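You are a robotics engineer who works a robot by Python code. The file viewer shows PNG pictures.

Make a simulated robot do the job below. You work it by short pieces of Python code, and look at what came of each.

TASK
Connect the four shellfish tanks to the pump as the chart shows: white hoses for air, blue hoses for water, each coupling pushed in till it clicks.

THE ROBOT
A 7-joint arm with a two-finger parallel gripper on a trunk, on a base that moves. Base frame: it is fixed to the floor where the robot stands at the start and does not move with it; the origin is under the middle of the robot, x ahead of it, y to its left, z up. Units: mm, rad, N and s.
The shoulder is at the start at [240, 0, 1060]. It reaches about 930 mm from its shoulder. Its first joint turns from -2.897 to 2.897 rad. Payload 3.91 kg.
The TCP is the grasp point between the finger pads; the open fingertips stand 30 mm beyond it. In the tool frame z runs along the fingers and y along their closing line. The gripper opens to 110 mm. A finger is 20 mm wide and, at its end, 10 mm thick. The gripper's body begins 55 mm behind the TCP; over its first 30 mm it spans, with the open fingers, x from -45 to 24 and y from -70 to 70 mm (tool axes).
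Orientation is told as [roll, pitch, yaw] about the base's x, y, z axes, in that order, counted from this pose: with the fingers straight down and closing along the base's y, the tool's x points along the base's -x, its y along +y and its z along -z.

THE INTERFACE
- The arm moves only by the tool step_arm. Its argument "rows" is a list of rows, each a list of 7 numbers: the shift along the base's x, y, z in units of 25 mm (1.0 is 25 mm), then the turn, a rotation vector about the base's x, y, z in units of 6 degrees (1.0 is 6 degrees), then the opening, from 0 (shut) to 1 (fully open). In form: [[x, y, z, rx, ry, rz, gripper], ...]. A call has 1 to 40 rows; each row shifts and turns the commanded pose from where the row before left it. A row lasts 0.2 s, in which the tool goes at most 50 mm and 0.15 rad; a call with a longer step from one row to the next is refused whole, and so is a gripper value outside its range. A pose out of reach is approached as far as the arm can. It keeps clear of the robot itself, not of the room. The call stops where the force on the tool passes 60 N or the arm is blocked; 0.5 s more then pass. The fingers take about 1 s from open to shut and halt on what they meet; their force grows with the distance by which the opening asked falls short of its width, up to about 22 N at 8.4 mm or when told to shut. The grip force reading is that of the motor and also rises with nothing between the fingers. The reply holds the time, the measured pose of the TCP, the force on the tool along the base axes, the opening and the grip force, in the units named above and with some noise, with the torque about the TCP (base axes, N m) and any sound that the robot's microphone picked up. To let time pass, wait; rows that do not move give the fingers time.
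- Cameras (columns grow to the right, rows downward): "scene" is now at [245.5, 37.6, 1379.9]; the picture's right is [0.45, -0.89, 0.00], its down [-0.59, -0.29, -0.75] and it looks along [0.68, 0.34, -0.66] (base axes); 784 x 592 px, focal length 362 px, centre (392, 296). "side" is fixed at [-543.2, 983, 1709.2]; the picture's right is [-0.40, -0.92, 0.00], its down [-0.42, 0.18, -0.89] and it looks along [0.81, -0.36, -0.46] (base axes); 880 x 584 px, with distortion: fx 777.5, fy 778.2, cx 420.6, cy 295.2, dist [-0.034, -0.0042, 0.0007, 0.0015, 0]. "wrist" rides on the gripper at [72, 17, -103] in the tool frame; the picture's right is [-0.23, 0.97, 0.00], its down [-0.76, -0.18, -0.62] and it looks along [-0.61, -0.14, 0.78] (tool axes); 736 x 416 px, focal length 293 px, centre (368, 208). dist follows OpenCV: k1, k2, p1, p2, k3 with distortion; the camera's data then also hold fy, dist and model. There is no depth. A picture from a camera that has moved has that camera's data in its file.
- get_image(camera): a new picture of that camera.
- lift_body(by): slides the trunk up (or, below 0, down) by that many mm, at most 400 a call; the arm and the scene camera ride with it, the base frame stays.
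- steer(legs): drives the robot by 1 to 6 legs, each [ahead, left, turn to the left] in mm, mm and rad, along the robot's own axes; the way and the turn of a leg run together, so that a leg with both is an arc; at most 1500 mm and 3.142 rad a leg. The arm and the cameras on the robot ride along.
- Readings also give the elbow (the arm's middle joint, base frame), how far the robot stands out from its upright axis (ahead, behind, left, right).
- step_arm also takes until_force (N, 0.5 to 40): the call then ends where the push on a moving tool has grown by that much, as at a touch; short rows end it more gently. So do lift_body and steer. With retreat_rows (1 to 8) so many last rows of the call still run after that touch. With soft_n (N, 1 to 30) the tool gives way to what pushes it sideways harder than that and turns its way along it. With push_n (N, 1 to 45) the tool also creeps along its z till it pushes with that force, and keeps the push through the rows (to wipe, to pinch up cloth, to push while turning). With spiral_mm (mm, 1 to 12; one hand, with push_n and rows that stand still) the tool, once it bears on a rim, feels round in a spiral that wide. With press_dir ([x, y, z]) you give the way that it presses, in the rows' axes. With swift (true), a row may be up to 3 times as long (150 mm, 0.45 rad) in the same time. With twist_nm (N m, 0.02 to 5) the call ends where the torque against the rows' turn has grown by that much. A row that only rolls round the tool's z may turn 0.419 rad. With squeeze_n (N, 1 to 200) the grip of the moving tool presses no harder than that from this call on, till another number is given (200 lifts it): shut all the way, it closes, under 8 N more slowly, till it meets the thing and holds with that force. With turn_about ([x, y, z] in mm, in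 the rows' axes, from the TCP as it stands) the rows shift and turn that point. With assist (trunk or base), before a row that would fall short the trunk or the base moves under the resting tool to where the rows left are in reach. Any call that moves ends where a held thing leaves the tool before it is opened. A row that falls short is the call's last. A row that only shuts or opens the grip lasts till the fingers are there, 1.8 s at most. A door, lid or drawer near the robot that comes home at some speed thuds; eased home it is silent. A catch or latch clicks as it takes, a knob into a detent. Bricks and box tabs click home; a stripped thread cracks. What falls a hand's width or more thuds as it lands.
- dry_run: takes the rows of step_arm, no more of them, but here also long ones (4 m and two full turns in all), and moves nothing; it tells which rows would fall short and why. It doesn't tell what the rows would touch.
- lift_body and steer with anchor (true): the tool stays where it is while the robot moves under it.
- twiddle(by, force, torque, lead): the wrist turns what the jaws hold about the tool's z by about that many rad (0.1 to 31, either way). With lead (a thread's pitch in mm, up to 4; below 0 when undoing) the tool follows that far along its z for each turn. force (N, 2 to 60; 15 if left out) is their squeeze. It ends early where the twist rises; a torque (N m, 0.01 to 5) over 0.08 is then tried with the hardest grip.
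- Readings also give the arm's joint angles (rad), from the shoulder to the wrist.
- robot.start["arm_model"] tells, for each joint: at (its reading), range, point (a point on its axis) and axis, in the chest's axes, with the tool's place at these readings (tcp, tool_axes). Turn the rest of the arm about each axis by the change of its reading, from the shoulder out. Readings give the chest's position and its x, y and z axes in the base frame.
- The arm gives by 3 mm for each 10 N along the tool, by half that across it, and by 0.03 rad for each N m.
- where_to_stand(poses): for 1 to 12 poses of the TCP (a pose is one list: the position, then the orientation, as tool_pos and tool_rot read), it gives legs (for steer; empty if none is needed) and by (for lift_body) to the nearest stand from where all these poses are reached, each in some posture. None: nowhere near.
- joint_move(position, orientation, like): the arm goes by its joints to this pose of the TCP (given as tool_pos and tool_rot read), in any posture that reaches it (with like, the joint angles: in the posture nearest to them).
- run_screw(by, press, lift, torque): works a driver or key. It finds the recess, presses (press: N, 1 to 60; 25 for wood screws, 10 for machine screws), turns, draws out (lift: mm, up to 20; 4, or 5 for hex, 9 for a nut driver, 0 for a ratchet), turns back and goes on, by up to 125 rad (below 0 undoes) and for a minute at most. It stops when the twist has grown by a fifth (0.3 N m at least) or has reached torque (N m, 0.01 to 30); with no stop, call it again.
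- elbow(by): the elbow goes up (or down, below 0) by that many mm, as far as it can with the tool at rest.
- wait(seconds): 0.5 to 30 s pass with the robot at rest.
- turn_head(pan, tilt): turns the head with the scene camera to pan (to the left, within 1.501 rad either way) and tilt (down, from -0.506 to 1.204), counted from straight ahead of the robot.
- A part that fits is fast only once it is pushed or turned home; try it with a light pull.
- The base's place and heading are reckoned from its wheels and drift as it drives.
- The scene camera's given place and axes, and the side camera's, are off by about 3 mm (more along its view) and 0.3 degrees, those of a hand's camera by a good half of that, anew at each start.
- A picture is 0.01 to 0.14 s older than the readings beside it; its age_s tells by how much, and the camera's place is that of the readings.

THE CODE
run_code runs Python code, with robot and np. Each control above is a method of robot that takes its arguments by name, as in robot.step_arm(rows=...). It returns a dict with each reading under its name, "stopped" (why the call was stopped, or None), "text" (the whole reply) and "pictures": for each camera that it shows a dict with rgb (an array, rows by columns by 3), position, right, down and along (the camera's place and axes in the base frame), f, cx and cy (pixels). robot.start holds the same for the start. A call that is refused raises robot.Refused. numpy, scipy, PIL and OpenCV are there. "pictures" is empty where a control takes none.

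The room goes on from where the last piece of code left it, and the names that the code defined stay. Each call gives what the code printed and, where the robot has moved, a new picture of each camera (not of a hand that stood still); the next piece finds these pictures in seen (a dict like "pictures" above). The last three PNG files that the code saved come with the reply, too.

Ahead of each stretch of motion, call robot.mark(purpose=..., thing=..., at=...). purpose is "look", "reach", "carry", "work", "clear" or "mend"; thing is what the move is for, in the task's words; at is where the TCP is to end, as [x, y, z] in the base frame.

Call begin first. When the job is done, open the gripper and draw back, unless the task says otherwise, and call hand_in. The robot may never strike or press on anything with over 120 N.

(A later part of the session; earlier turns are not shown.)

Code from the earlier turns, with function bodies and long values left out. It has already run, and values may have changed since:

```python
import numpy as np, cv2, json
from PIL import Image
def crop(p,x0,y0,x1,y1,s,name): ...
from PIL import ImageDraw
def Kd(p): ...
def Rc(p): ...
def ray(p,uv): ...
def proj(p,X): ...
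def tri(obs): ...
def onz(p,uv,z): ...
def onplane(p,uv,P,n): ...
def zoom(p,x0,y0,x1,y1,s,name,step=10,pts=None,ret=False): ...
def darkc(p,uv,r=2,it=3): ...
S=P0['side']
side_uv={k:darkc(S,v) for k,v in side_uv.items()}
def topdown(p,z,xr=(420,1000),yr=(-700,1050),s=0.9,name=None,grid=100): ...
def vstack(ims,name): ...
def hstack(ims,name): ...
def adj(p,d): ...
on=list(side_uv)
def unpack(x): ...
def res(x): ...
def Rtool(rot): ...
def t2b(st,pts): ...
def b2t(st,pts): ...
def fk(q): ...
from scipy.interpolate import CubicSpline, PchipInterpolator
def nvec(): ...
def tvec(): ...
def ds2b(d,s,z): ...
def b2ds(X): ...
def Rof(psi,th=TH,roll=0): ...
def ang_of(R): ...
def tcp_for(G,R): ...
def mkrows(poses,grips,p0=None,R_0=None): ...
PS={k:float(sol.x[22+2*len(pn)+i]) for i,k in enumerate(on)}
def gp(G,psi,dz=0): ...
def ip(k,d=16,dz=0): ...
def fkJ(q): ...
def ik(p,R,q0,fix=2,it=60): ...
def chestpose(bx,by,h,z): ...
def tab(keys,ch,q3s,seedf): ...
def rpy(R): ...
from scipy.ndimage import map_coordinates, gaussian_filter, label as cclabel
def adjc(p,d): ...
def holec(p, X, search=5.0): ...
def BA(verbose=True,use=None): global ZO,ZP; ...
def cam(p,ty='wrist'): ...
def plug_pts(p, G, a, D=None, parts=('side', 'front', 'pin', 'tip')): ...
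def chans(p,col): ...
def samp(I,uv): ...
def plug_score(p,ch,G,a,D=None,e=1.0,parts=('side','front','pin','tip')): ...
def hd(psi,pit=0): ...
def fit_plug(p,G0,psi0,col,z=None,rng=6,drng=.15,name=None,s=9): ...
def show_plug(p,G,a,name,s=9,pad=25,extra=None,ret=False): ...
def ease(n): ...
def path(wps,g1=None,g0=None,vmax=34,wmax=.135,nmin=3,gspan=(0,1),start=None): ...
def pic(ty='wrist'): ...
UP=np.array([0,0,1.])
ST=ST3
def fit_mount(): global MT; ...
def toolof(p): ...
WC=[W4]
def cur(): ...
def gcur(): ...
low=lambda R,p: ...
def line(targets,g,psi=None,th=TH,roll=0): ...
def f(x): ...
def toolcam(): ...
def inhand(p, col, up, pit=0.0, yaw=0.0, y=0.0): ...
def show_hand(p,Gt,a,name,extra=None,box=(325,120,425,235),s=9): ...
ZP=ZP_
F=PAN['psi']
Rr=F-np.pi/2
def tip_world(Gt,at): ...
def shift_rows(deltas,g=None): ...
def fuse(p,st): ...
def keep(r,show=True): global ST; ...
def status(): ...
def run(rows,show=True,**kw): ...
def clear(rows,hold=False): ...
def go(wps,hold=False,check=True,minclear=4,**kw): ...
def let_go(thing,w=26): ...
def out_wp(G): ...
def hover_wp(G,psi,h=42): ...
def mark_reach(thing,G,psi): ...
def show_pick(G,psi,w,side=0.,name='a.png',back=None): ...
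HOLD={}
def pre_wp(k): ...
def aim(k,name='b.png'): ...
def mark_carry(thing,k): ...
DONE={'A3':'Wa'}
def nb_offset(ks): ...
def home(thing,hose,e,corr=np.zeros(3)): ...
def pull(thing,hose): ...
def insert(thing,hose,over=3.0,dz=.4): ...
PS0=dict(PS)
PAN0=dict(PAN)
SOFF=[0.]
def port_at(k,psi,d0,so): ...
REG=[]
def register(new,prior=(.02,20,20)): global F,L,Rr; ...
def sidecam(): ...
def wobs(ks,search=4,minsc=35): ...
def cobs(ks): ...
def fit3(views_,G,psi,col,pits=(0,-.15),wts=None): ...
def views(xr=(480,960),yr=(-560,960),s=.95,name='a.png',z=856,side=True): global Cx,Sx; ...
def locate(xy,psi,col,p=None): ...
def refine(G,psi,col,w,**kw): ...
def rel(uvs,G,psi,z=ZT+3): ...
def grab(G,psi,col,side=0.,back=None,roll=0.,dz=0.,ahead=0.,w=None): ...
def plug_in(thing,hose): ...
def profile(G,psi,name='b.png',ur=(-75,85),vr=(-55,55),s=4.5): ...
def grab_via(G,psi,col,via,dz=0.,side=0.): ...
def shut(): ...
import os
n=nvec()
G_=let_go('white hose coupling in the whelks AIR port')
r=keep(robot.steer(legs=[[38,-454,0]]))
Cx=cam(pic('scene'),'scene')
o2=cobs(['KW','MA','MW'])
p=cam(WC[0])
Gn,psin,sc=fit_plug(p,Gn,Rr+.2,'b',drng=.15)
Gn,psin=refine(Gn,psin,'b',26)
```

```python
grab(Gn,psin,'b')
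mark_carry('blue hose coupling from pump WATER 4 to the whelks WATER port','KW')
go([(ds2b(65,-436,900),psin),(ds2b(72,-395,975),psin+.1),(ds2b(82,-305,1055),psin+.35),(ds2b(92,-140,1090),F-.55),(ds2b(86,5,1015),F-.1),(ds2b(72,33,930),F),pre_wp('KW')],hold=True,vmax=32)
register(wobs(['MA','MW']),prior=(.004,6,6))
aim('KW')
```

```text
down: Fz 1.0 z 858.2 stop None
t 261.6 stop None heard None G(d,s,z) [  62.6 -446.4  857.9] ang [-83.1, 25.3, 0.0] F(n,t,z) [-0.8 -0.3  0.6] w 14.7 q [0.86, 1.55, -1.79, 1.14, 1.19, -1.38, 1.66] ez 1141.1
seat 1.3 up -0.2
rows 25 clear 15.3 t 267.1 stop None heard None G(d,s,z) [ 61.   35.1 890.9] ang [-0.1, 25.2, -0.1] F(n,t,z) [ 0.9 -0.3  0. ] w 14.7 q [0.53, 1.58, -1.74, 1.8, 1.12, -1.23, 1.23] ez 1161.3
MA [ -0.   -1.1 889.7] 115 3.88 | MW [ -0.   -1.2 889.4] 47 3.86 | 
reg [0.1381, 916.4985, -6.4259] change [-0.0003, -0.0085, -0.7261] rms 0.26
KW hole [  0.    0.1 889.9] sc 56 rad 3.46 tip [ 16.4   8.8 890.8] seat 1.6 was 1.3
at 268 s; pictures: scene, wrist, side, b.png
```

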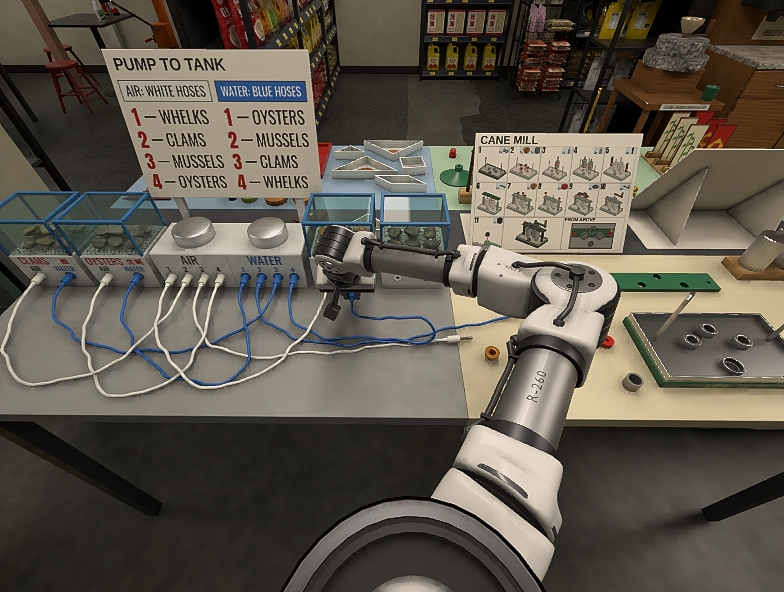

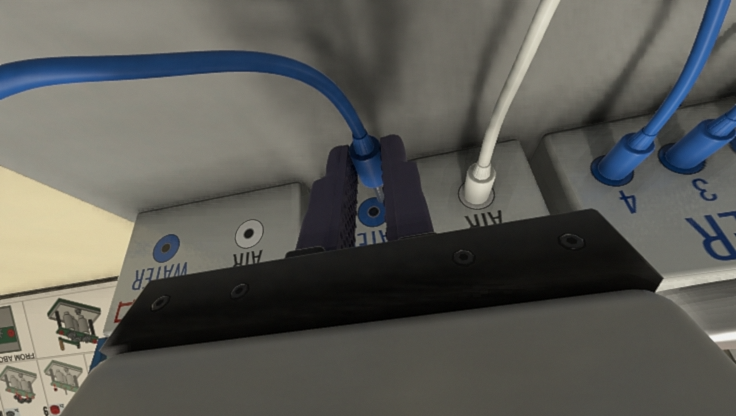

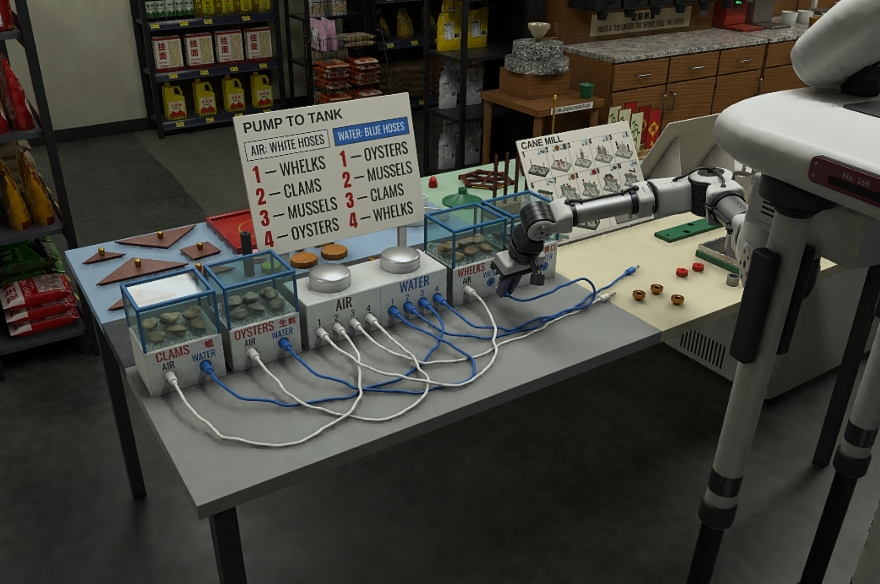

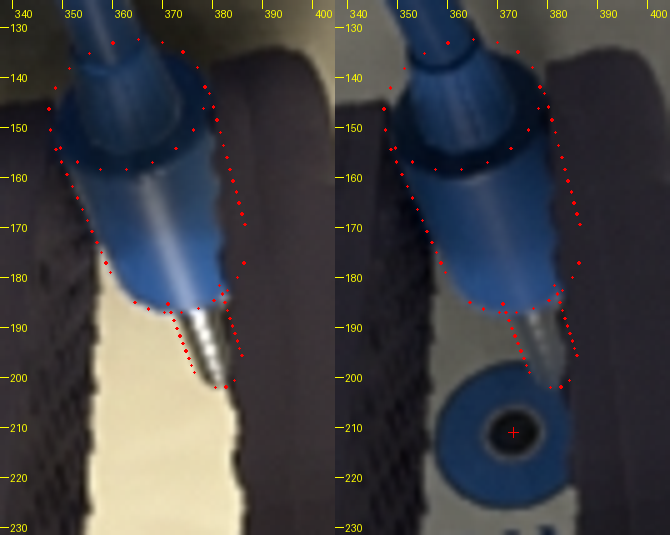

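```python
HOLD['up']=-0.7;aim('KW',name='c.png');os.remove('c.png')
def plug_in(thing,hose):
    e=gcur()-pre_wp(HOLD['port'])[0]
    return insert(thing,hose,over=4.0,dz=.15+.35*np.clip(e[2],-2.5,2.5))
plug_in('blue hose coupling into the whelks WATER port','B3')
Sx=sidecam();Cx=cam(pic('scene'),'scene')
vstack([zoom(Sx,470,250,690,350,5,None,ret=True,step=20),zoom(Cx,330,275,550,365,5,None,ret=True,step=20)],'a.png')
```

```text
KW hole [  0.    0.1 889.9] sc 56 rad 3.46 tip [ 15.6   8.8 890.3] seat 2.4 was 1.3
t 270.4 stop None heard None G(d,s,z) [ 35.3  26.8 890.4] ang [-0.1, 25.2, -0.1] F(n,t,z) [-1.4 -1.   1.5] w 14.7 q [0.51, 1.57, -1.73, 1.71, 1.14, -1.21, 1.16] ez 1158.7
t 272.1 stop None heard snap G(d,s,z) [ 16.3  27.3 890.7] ang [-0.1, 24.4, -0.2] F(n,t,z) [-8.6 -1.6  0.7] w 14.7 q [0.48, 1.58, -1.73, 1.62, 1.18, -1.2, 1.1] ez 1158.8
t 273.0 stop None heard None G(d,s,z) [ 16.   27.  890.3] ang [-0.2, 25.4, -0.2] F(n,t,z) [ 4.2 -0.6  0.7] w 14.7 q [0.48, 1.57, -1.73, 1.64, 1.16, -1.19, 1.12] ez 1159.8
pull 4.2 moved -0.3 face gap 0.1
at 273 s; pictures: scene, wrist, side, a.png
```

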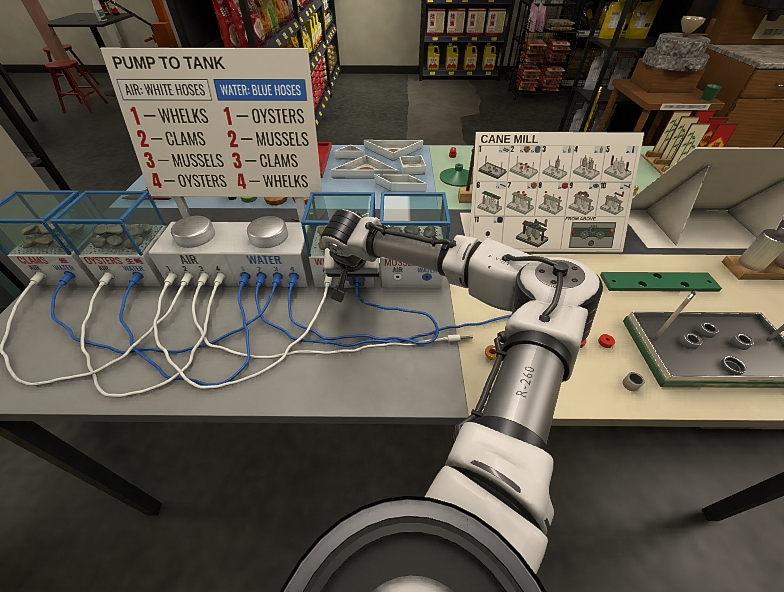

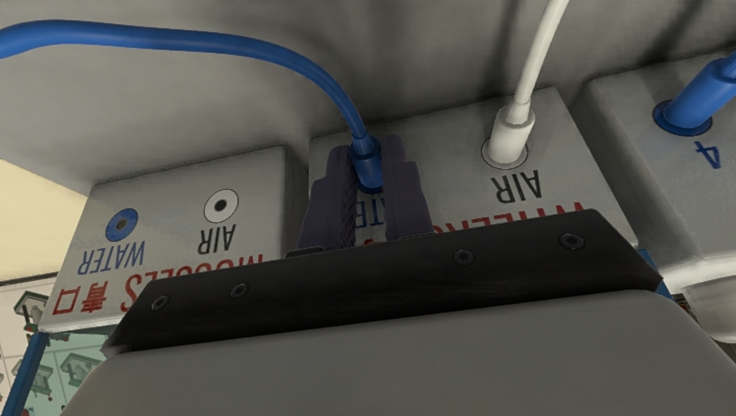

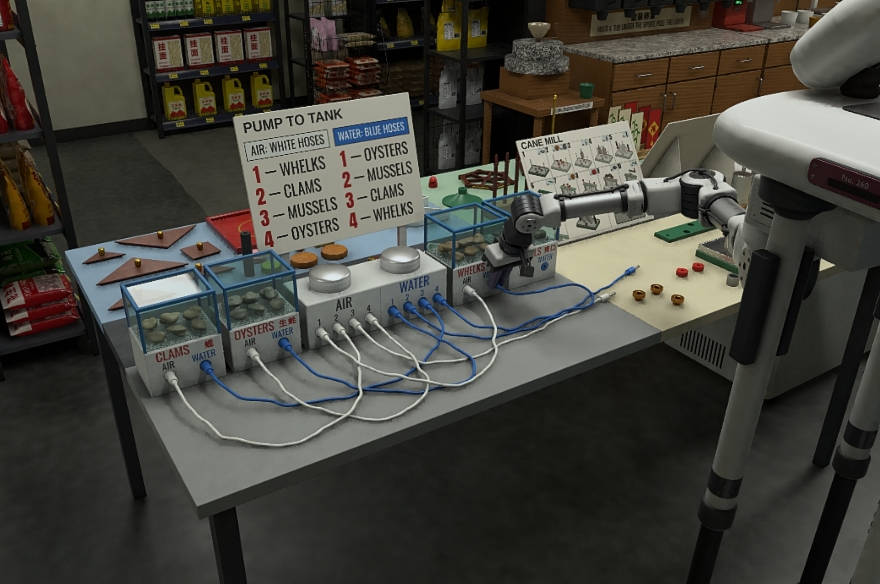

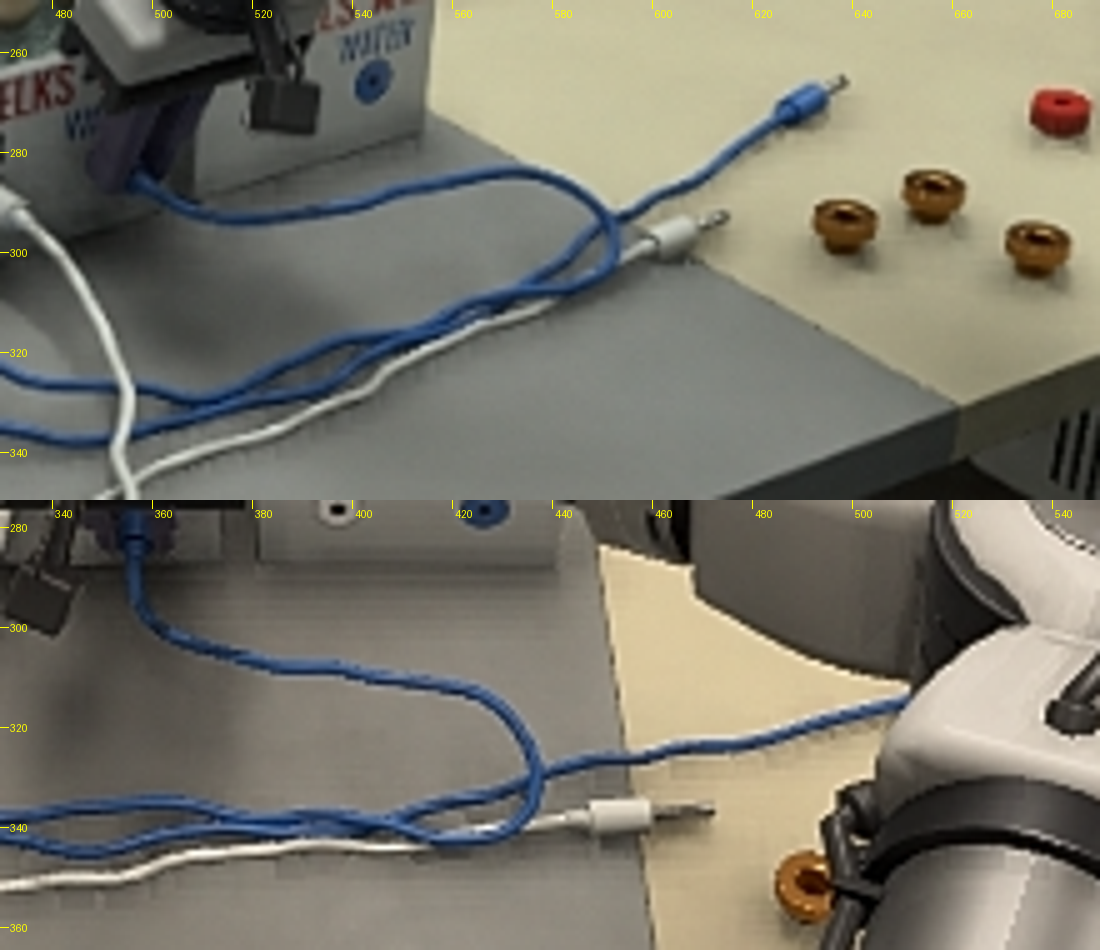

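```python
sp=np.array([(497,286),(505,291),(515,293),(530,292),(545,289),(560,286),(572,284),(583,287),(591,293),(592.5,300),(588,305),(578,307.5)])
cp=np.array([(356,282),(357,295),(363,301),(380,307),(400,309),(420,312),(430,316),(436,324),(437.5,333),(432,341),(420,342.5),(410,339),(398,338)])
t_=np.r_[0,np.cumsum(np.linalg.norm(np.diff(cp,axis=0),axis=1))];cc=CubicSpline(t_,cp)(np.linspace(0,t_[-1],240))
for uv in sp:
    R_=[tri([(Sx,uv),(Cx,c)]) for c in cc];e=np.array([np.abs(r[1]).sum() for r in R_])
    loc=[i for i in range(1,len(e)-1) if e[i]<=e[i-1] and e[i]<=e[i+1] and e[i]<3]
    print(uv,[b2ds(R_[i][0]).round().tolist() for i in loc[:3]])
Gw=locate(onz(Cx,(453,337.7),ZP)[:2],Rr+.07,'w')
```

```text
[497. 286.] [[31.0, 31.0, 891.0]]
[505. 291.] [[56.0, 27.0, 889.0]]
[515. 293.] [[76.0, 13.0, 889.0], [76.0, 12.0, 888.0]]
[530. 292.] [[97.0, -14.0, 893.0]]
[545. 289.] [[107.0, -50.0, 895.0]]
[560. 286.] [[110.0, -94.0, 892.0]]
[572. 284.] [[119.0, -122.0, 894.0]]
[583. 287.] [[132.0, -146.0, 886.0]]
[591. 293.] [[153.0, -153.0, 877.0], [209.0, -95.0, 917.0], [210.0, -94.0, 918.0]]
[592.5 300. ] [[166.0, -148.0, 865.0], [176.0, -138.0, 871.0], [179.0, -135.0, 873.0]]
[588. 305.] [[151.0, -149.0, 845.0], [165.0, -137.0, 854.0], [178.0, -122.0, 865.0]]
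[578.  307.5] [[107.0, -162.0, 814.0], [166.0, -103.0, 858.0], [167.0, -102.0, 859.0]]
est [ 157.2 -185.8  857.8] 0.68
at 273 s; pictures: none, as the robot has not moved
```

```python
Gn,psin=Gw,Rr+.07
G_=let_go('blue hose coupling in the whelks WATER port')
mark_reach('free coupling of the white hose from pump AIR 3',Gn,psin)
go([out_wp(G_),(ds2b(90,-50,965),F-.55),(ds2b(145,-170,945),Rr+.25),hover_wp(Gn,psin)],g1=24/110)
Gn,psin=refine(Gn,psin,'w',24);profile(Gn,psin,'a.png',s=3.5)
```

```text
rows 19 clear 9.8 t 278.7 stop None heard None G(d,s,z) [ 158.  -183.7  899. ] ang [-86.0, 24.9, 0.4] F(n,t,z) [-0.   0.5  0. ] w 24.3 q [0.81, 1.6, -1.74, 1.87, 1.26, -1.72, 2.41] ez 1172.1
plug [ 159.8 -187.9  857.8] hd -84.7 sc 0.44
at 279 s; pictures: scene, wrist, side, a.png
```

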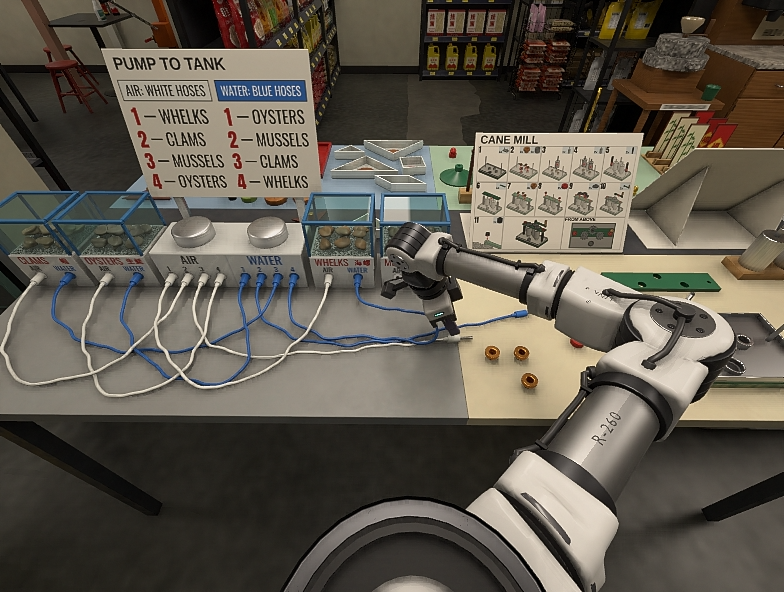

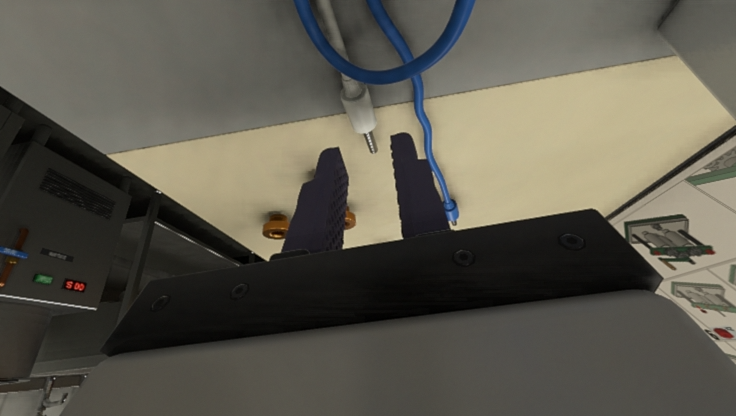

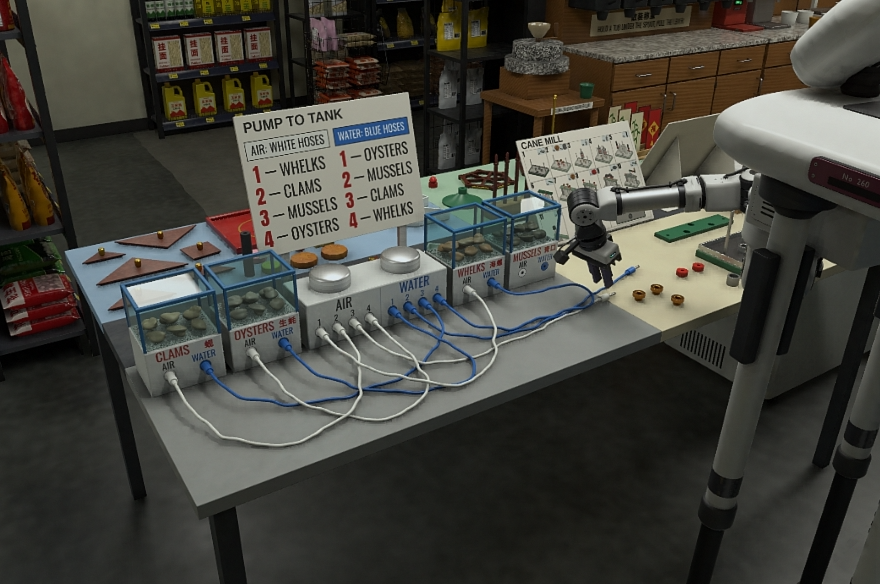

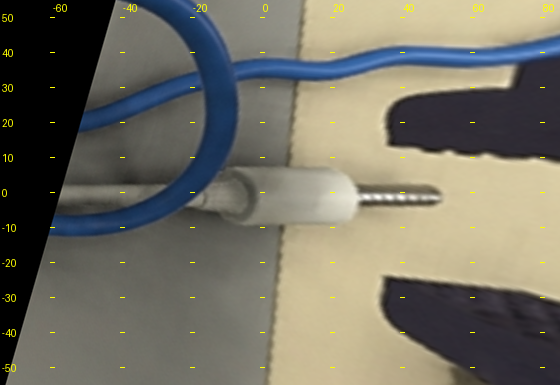

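```python
grab(Gn,psin,'w')
mark_carry('white hose coupling from pump AIR 3 to the mussels AIR port','MA')
go([(ds2b(150,-186,874),psin+.08),(ds2b(104,-180,878),Rr+.6),(ds2b(70,-138,881),F-.5),(ds2b(63,-90,886),F-.15),pre_wp('MA')],hold=True,vmax=20,wmax=.11)
aim('MA')
```

```text
down: Fz 0.2 z 857.7 stop None
t 281.2 stop None heard None G(d,s,z) [ 160.  -185.3  857.6] ang [-84.5, 25.3, -0.5] F(n,t,z) [ 0.1 -0.3 -0.7] w 14.6 q [0.8, 1.54, -1.81, 1.85, 1.18, -1.68, 2.4] ez 1151.6
seat 1.9 up 0.2
rows 15 clear 15.9 t 284.7 stop None heard None G(d,s,z) [ 61.2 -61.8 890.2] ang [0.0, 24.9, 0.3] F(n,t,z) [ 0.  -0.4 -0.3] w 14.6 q [0.74, 1.63, -1.76, 1.84, 1.19, -1.13, 1.06] ez 1170.8
MA hole [  0.   -0.2 889.2] sc 113 rad 3.84 tip [ 16.5   6.6 890.3] seat 1.7 was 1.9
at 285 s; pictures: scene, wrist, side, b.png
```

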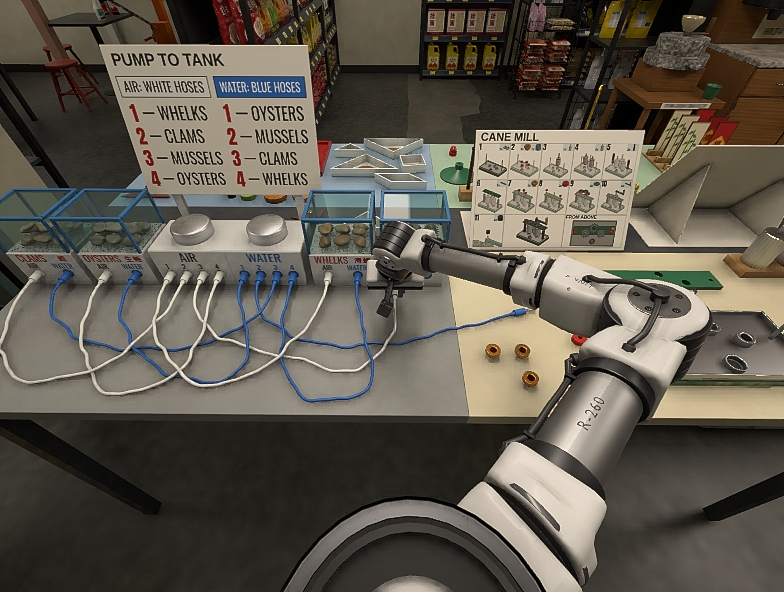

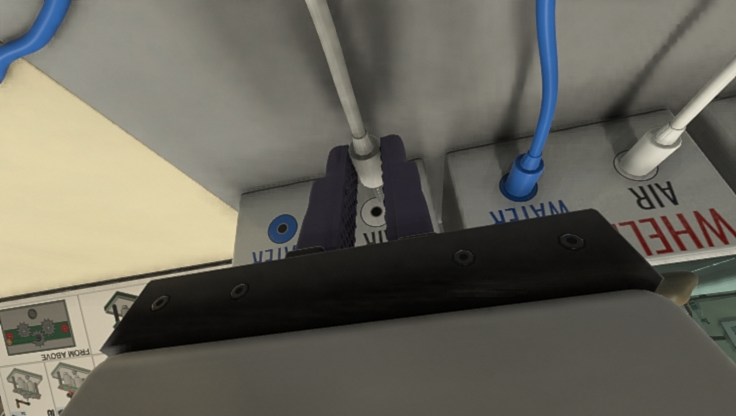

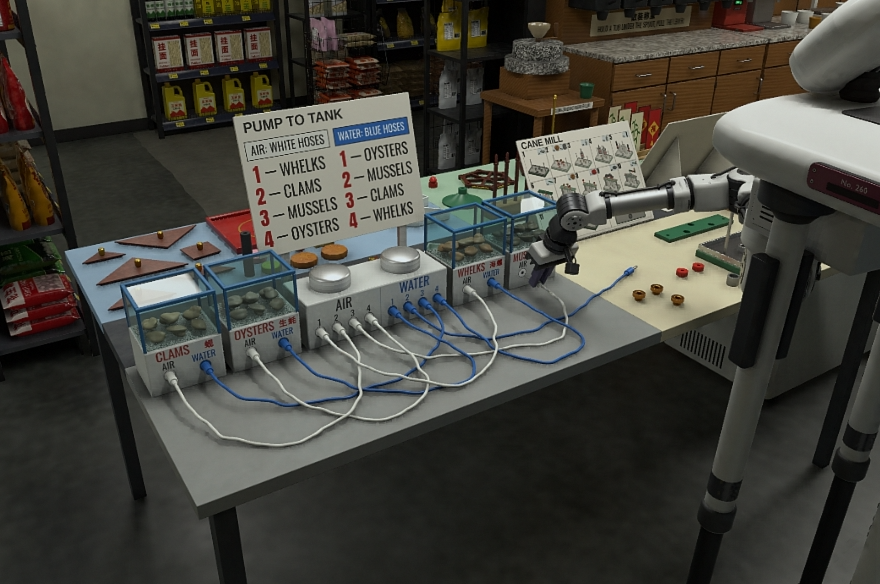

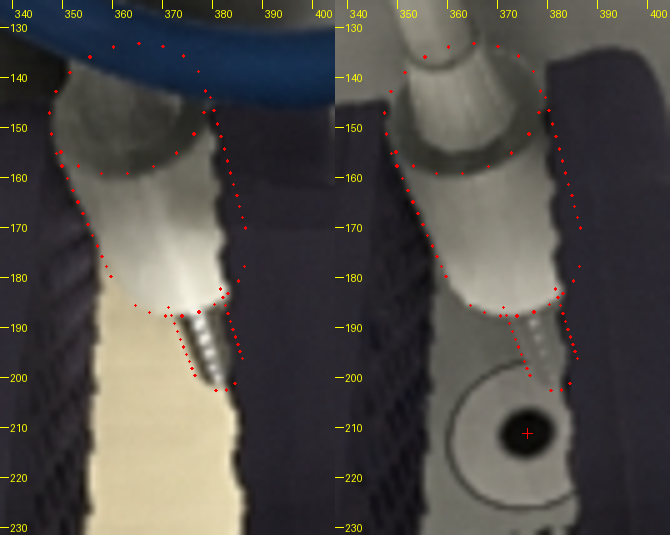

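```python
HOLD['up']=-0.1;aim('MA',name='c.png');os.remove('c.png')
plug_in('white hose coupling into the mussels AIR port','Wa')
Cx=cam(pic('scene'),'scene')
psin=Rr+.27;Gn=locate(onz(Cx,(519,313),ZP)[:2],psin,'b')
G_=let_go('white hose coupling in the mussels AIR port')
mark_reach('free coupling of the blue hose from pump WATER 2',Gn,psin)
go([out_wp(G_),(ds2b(82,-160,955),F-.5),(ds2b(85,-310,935),psin+.12),hover_wp(Gn,psin)],g1=30/110)
Gn,psin=refine(Gn,psin,'b',30,rng=9)
```

```text
MA hole [  0.   -0.2 889.2] sc 113 rad 3.84 tip [ 16.1   6.6 890.1] seat 2.1 was 1.9
t 287.0 stop None heard None G(d,s,z) [ 34.6 -68.4 889.8] ang [-0.2, 25.0, 0.1] F(n,t,z) [-2.3 -2.   2.2] w 14.6 q [0.7, 1.62, -1.76, 1.74, 1.22, -1.11, 1.0] ez 1170.0
t 288.8 stop None heard snap G(d,s,z) [ 15.4 -67.7 889.7] ang [-0.2, 24.4, 0.2] F(n,t,z) [-8.8 -0.5  2.3] w 14.5 q [0.66, 1.6, -1.75, 1.66, 1.24, -1.12, 0.94] ez 1162.3
t 289.7 stop None heard None G(d,s,z) [ 15.3 -68.1 889. ] ang [-0.3, 24.9, 0.2] F(n,t,z) [ 2.3 -2.1  1. ] w 14.6 q [0.67, 1.6, -1.75, 1.66, 1.23, -1.11, 0.96] ez 1166.3
pull 2.3 moved -0.0 face gap -0.3
est [  87.9 -342.2  857.8] 0.6
rows 18 clear 9.7 t 294.8 stop None heard None G(d,s,z) [  87.7 -340.3  900.6] ang [-74.3, 24.9, 0.1] F(n,t,z) [ 0.5 -0.7  0.5] w 29.5 q [0.93, 1.66, -1.78, 1.55, 1.23, -1.45, 1.82] ez 1181.7
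plug [  88.7 -343.9  857.8] hd -73.5 sc 0.69
at 295 s; pictures: scene, wrist, side, a.png
```

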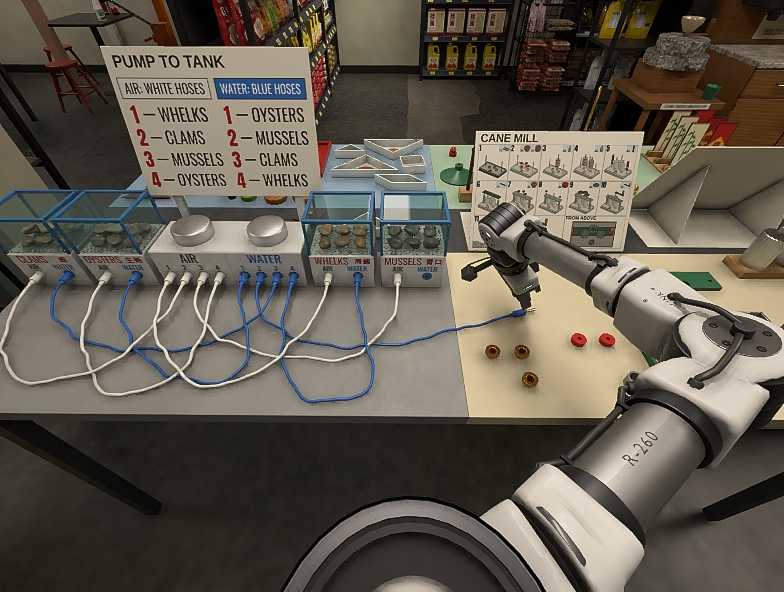

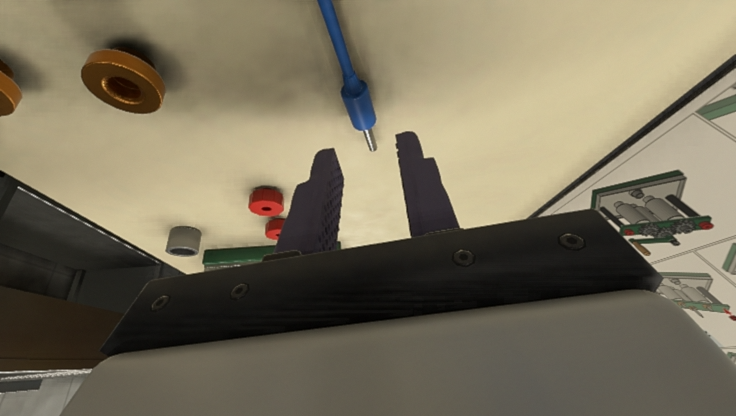

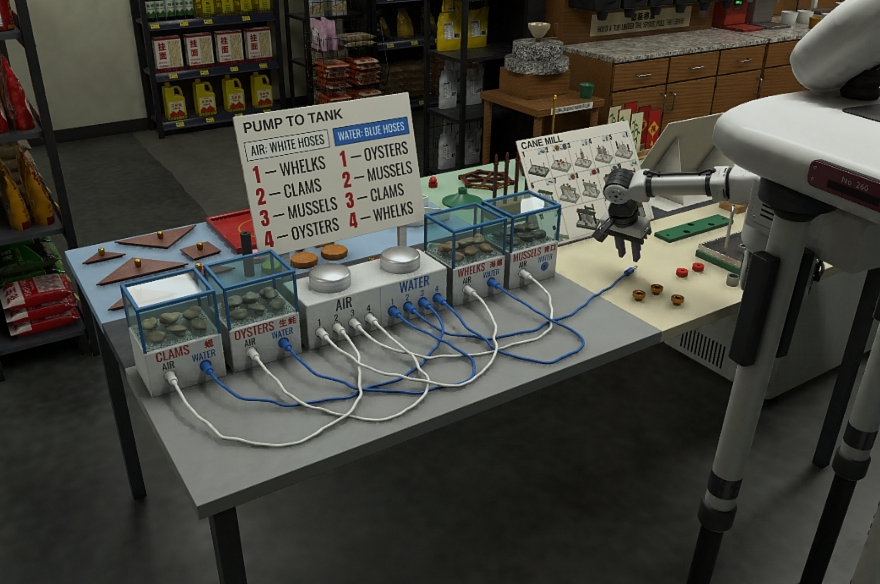

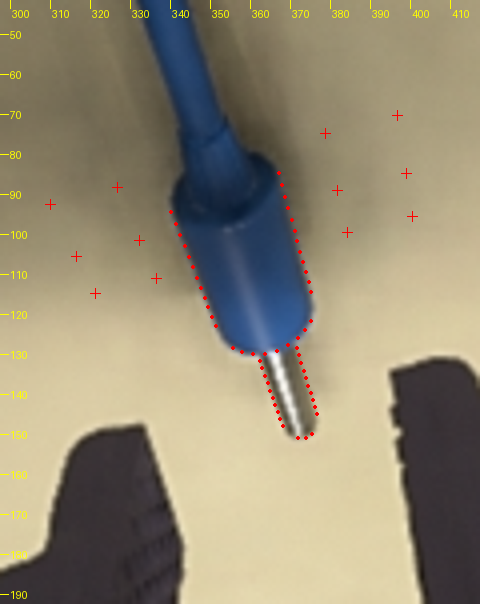

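```python
grab(Gn,psin,'b')
mark_carry('blue hose coupling from pump WATER 2 to the mussels WATER port','MW')
go([(ds2b(86,-330,898),psin+.03),(ds2b(80,-268,942),psin+.3),(ds2b(78,-182,940),F-.45),(ds2b(68,-136,906),F-.05),pre_wp('MW')],hold=True,vmax=26)
aim('MW')
```

```text
down: Fz -0.1 z 858.0 stop None
t 297.3 stop None heard None G(d,s,z) [  90.2 -342.1  857.2] ang [-73.3, 24.9, 0.2] F(n,t,z) [-0.2  0.1 -0.1] w 14.6 q [0.92, 1.6, -1.84, 1.54, 1.17, -1.39, 1.83] ez 1162.8
seat 1.8 up 0.2
rows 16 clear 15.8 t 301.0 stop None heard None G(d,s,z) [  60.7 -130.1  890.3] ang [-0.4, 25.3, -0.3] F(n,t,z) [1.  0.8 0.1] w 14.6 q [0.87, 1.64, -1.77, 1.84, 1.23, -1.07, 0.94] ez 1174.8
MW hole [ -0.    0.5 889.2] sc 70 rad 3.44 tip [ 15.    8.2 890.7] seat 2.7 was 1.8
at 301 s; pictures: scene, wrist, side, b.png
```

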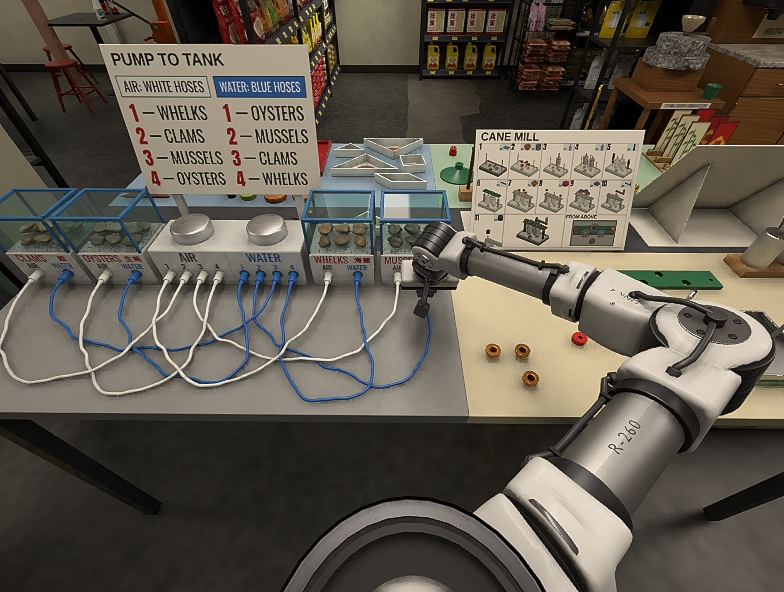

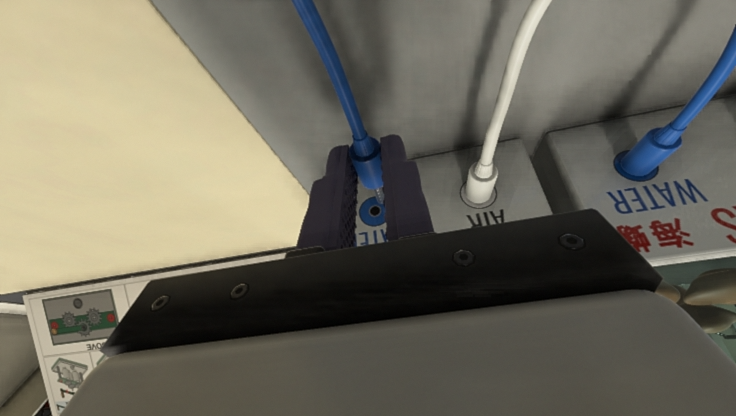

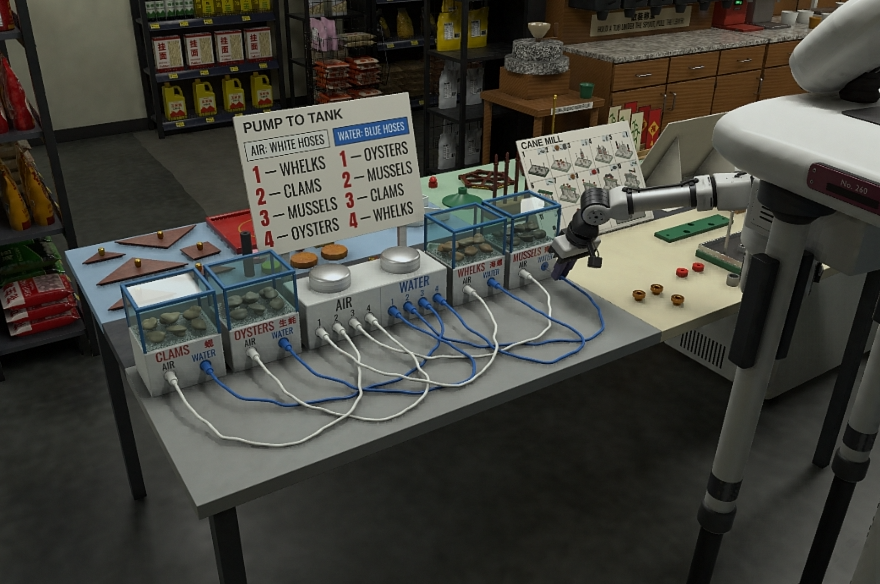

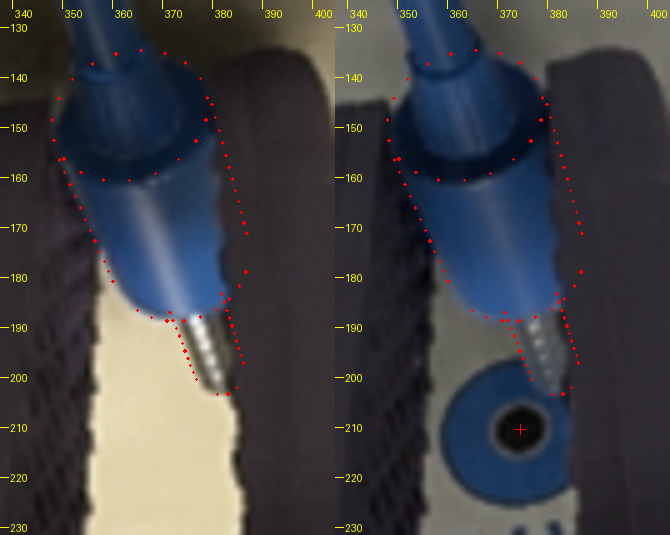

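```python
HOLD['up']=-0.1;aim('MW',name='c.png');os.remove('c.png')
plug_in('blue hose coupling into the mussels WATER port','B2')
G_=let_go('blue hose coupling in the mussels WATER port')
end=ds2b(200,-170,1060)
robot.mark(purpose='clear',thing='hand away from the hoses',at=tcp_for(end,Rof(F)).tolist())
go([out_wp(G_),(ds2b(100,-150,985),F),(end,F)],g1=1.0,gspan=(.4,1),vmax=28)
print(DONE,len(DONE))
Sx=sidecam();Cx=cam(pic('scene'),'scene')
zoom(Sx,130,230,640,460,3,'a.png',step=50);zoom(Cx,0,245,470,420,3.3,'b.png',step=50)
```

```text
MW hole [ -0.    0.5 889.2] sc 70 rad 3.44 tip [ 14.5   8.2 890.4] seat 3.2 was 1.8
t 303.2 stop None heard None G(d,s,z) [  35.8 -138.1  889.5] ang [-0.5, 24.9, -0.3] F(n,t,z) [-0.9  0.9 -2.7] w 14.6 q [0.83, 1.62, -1.76, 1.73, 1.26, -1.07, 0.86] ez 1171.7
t 304.9 stop None heard snap G(d,s,z) [  16.6 -138.2  890.8] ang [-0.5, 24.3, -0.3] F(n,t,z) [-11.7  -1.3  -3.2] w 14.6 q [0.78, 1.63, -1.76, 1.64, 1.3, -1.07, 0.82] ez 1169.3
t 305.8 stop None heard None G(d,s,z) [  16.6 -138.   889.7] ang [-0.4, 25.3, -0.2] F(n,t,z) [ 6.7 -0.  -3.8] w 14.6 q [0.79, 1.63, -1.76, 1.66, 1.28, -1.06, 0.83] ez 1168.2
pull 6.7 moved 0.0 face gap -0.1
rows 10 clear 11.9 t 310.0 stop None heard None G(d,s,z) [ 200.9 -172.1 1058.4] ang [0.0, 24.9, -0.1] F(n,t,z) [-0.1  0.2  0.8] w 109.8 q [1.31, 1.87, -1.37, 2.22, 1.61, -1.25, 0.84] ez 1267.5
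{'A3': 'Wa', 'W3': 'B1', 'W2': 'B2', 'W4': 'B3', 'CW': 'B1', 'OW': 'B4', 'OA': 'Wb', 'CA': 'Wc', 'A2': 'Wc', 'A1': 'Wd', 'A4': 'Wb', 'W1': 'B4', 'KA': 'Wd', 'KW': 'B3', 'MA': 'Wa', 'MW': 'B2'} 16
at 310 s; pictures: scene, wrist, side, a.png, b.png
```

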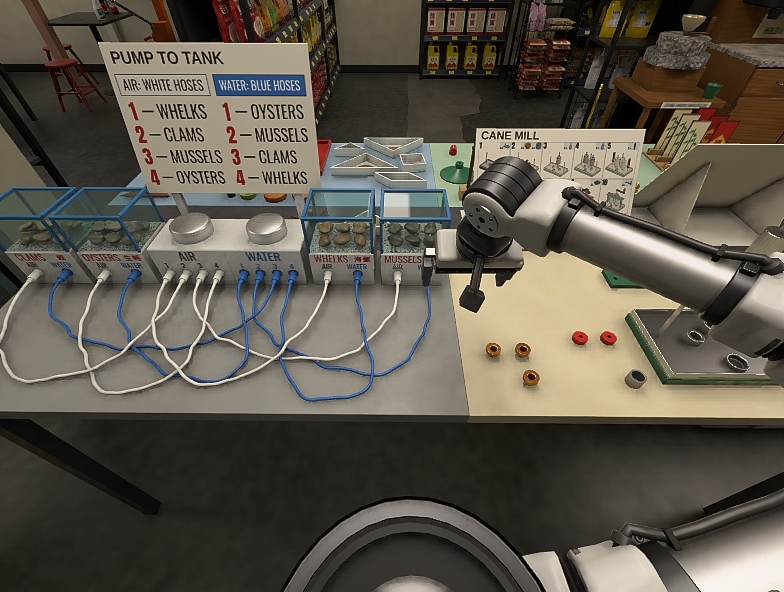

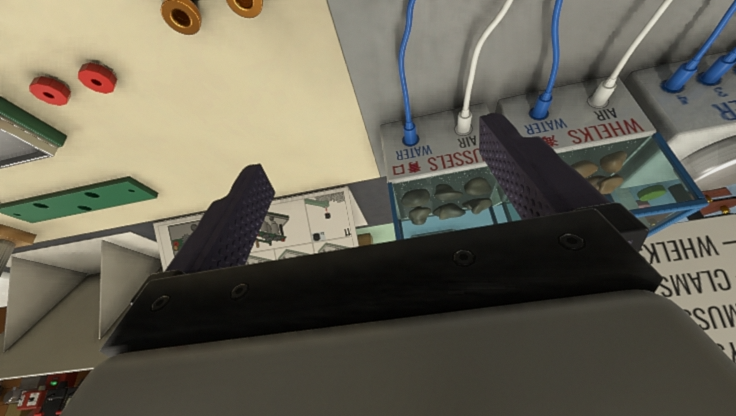

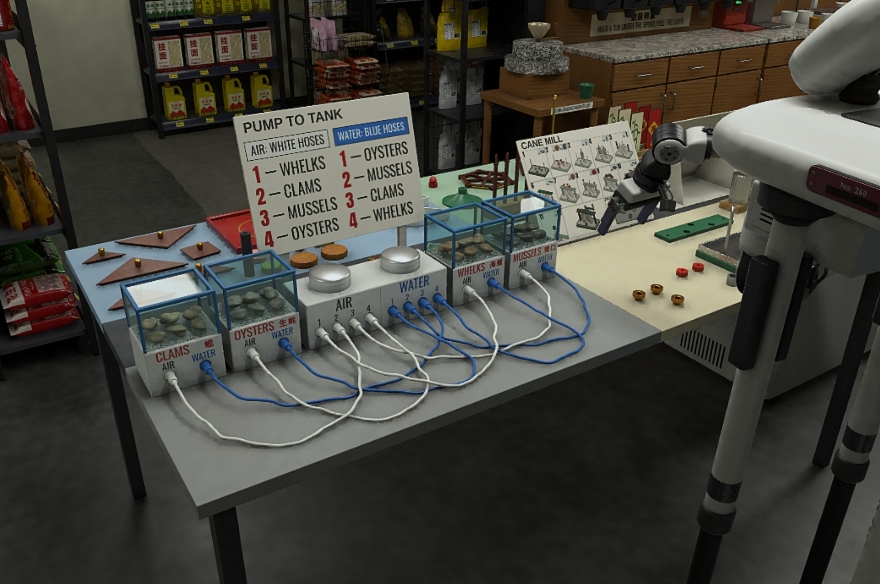

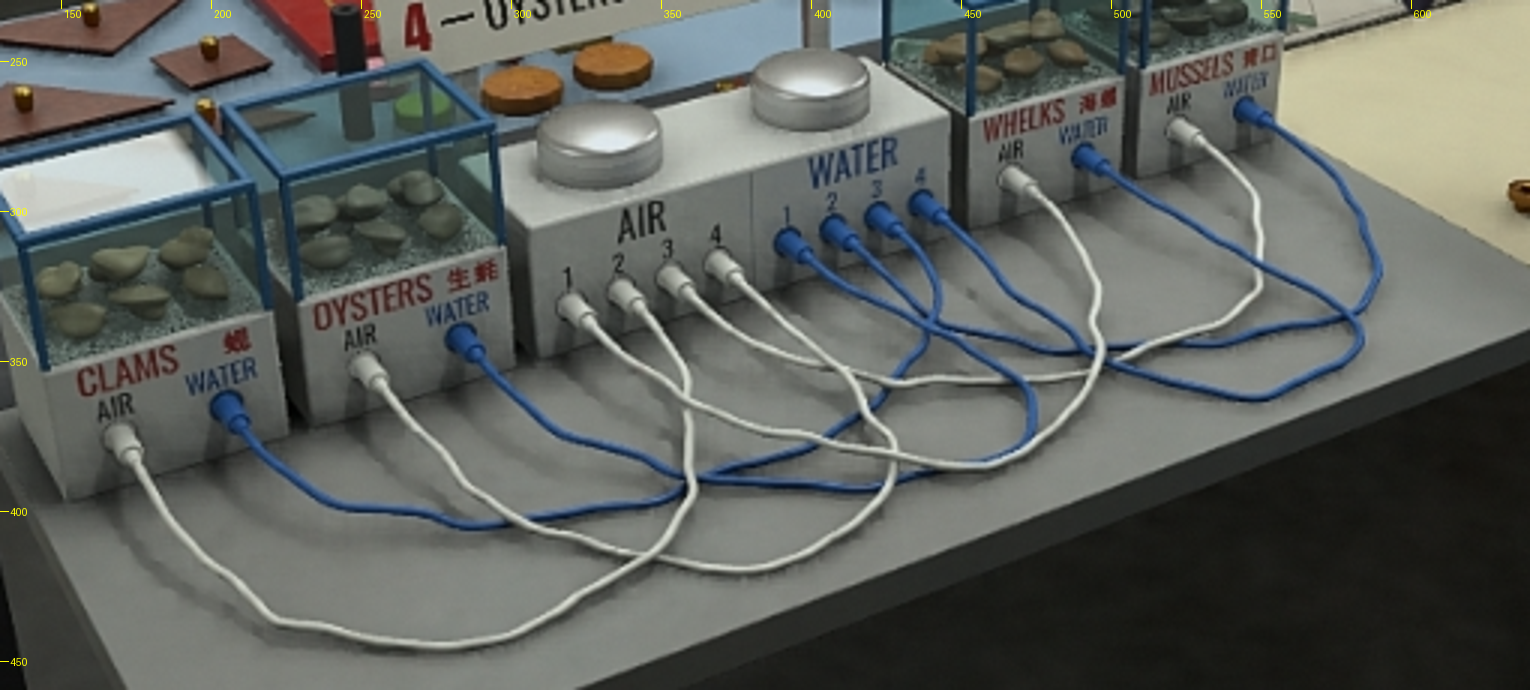

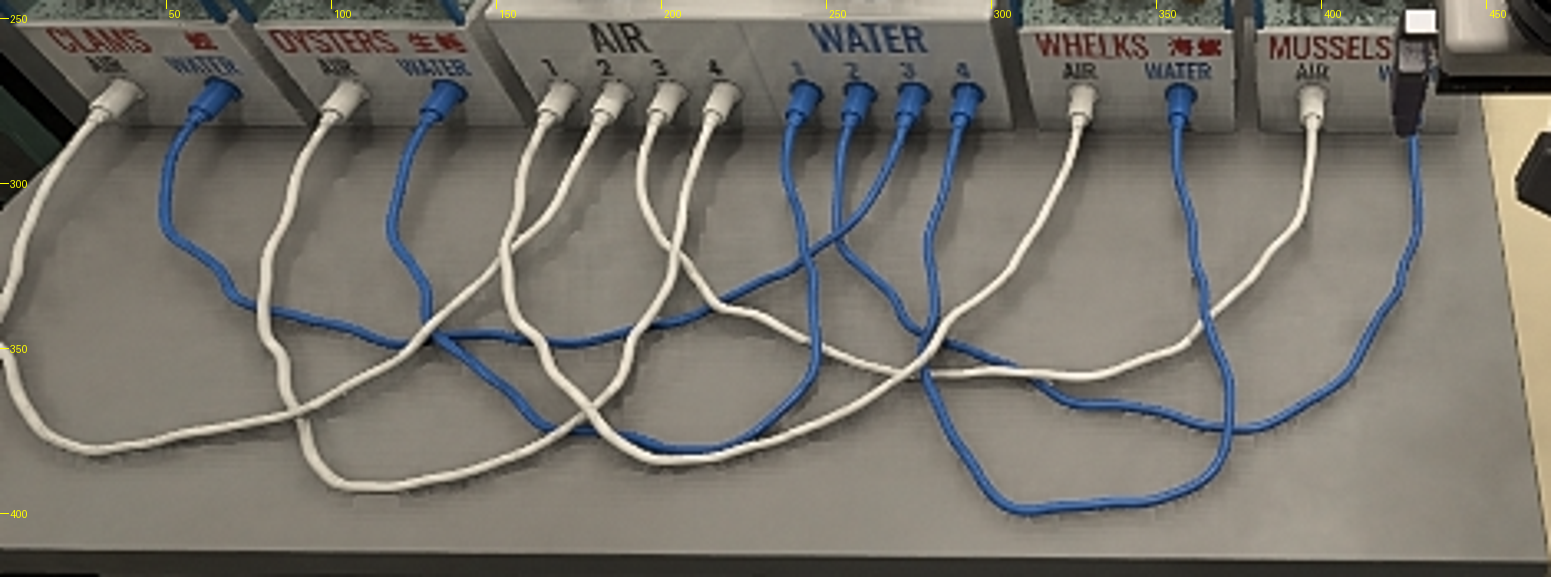

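```python
Sraw=pic('side');Sf=cam(Sraw,'side')
n0=np.array([np.cos(PAN0['psi']),np.sin(PAN0['psi']),0]);t0=np.array([-n0[1],n0[0],0])
tiles=[]
for k in on:
    H0=onplane(Sf,side_uv[k],n0*PAN0['d0'],n0)
    rim=[H0-n0*d_+7.85*(np.cos(a)*t0+np.sin(a)*UP) for d_ in(0,27) for a in np.linspace(0,6.28,13)[:-1]]
    u,v=np.round(side_uv[k]).astype(int);x0,y0=u-9,v-9
    im=Image.fromarray(Sraw['rgb'][y0:y0+24,x0:x0+24]).resize((168,168),Image.BICUBIC);d=ImageDraw.Draw(im)
    for U,V in proj(Sf,rim):
        X=(U-x0+.5)*7;Y=(V-y0+.5)*7;d.ellipse([X-1,Y-1,X+1,Y+1],fill=(255,0,0))
    d.text((2,2),k,fill=(255,255,0));tiles.append(im)
o=Image.new('RGB',(168*8,336))
for i,t in enumerate(tiles):o.paste(t,((i%8)*168,(i//8)*168))
o.save('a.png')
df=np.abs(gaussian_filter(Sraw['rgb'].astype(float),(1,1,0))-gaussian_filter(S['rgb'].astype(float),(1,1,0))).max(2)
Image.fromarray(np.clip(df*4,0,255).astype(np.uint8)[60:500,50:780]).save('b.png')
```

```text
at 310 s; pictures: a.png, b.png
```

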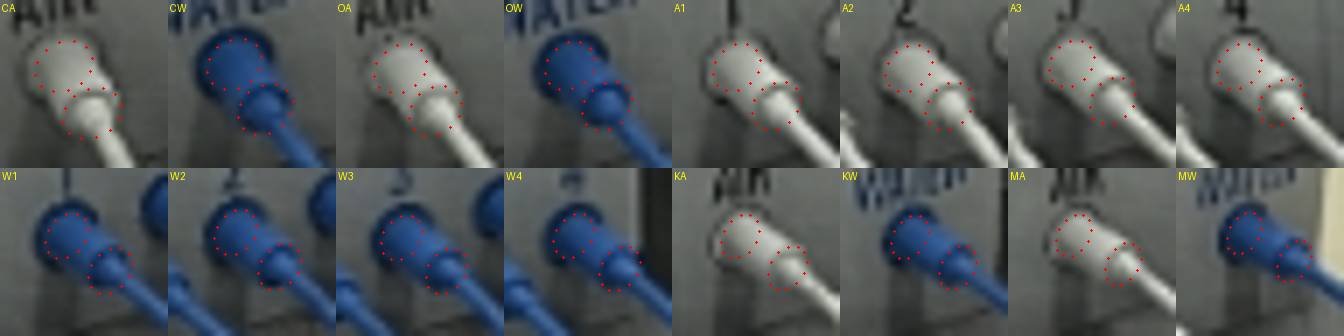

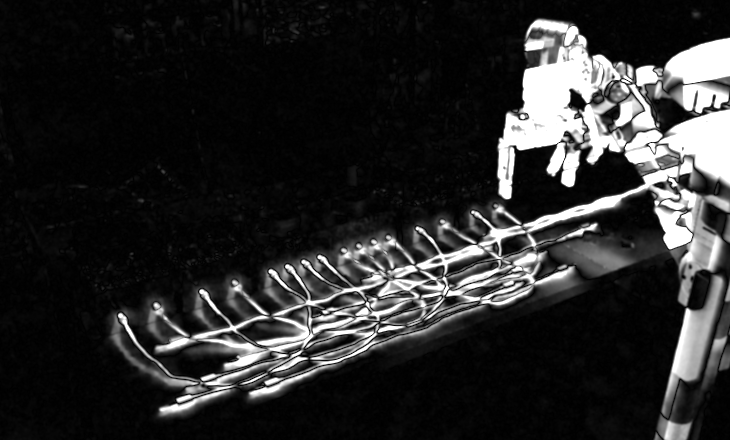

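Request:
hand_in()

```text
Handed in.
```

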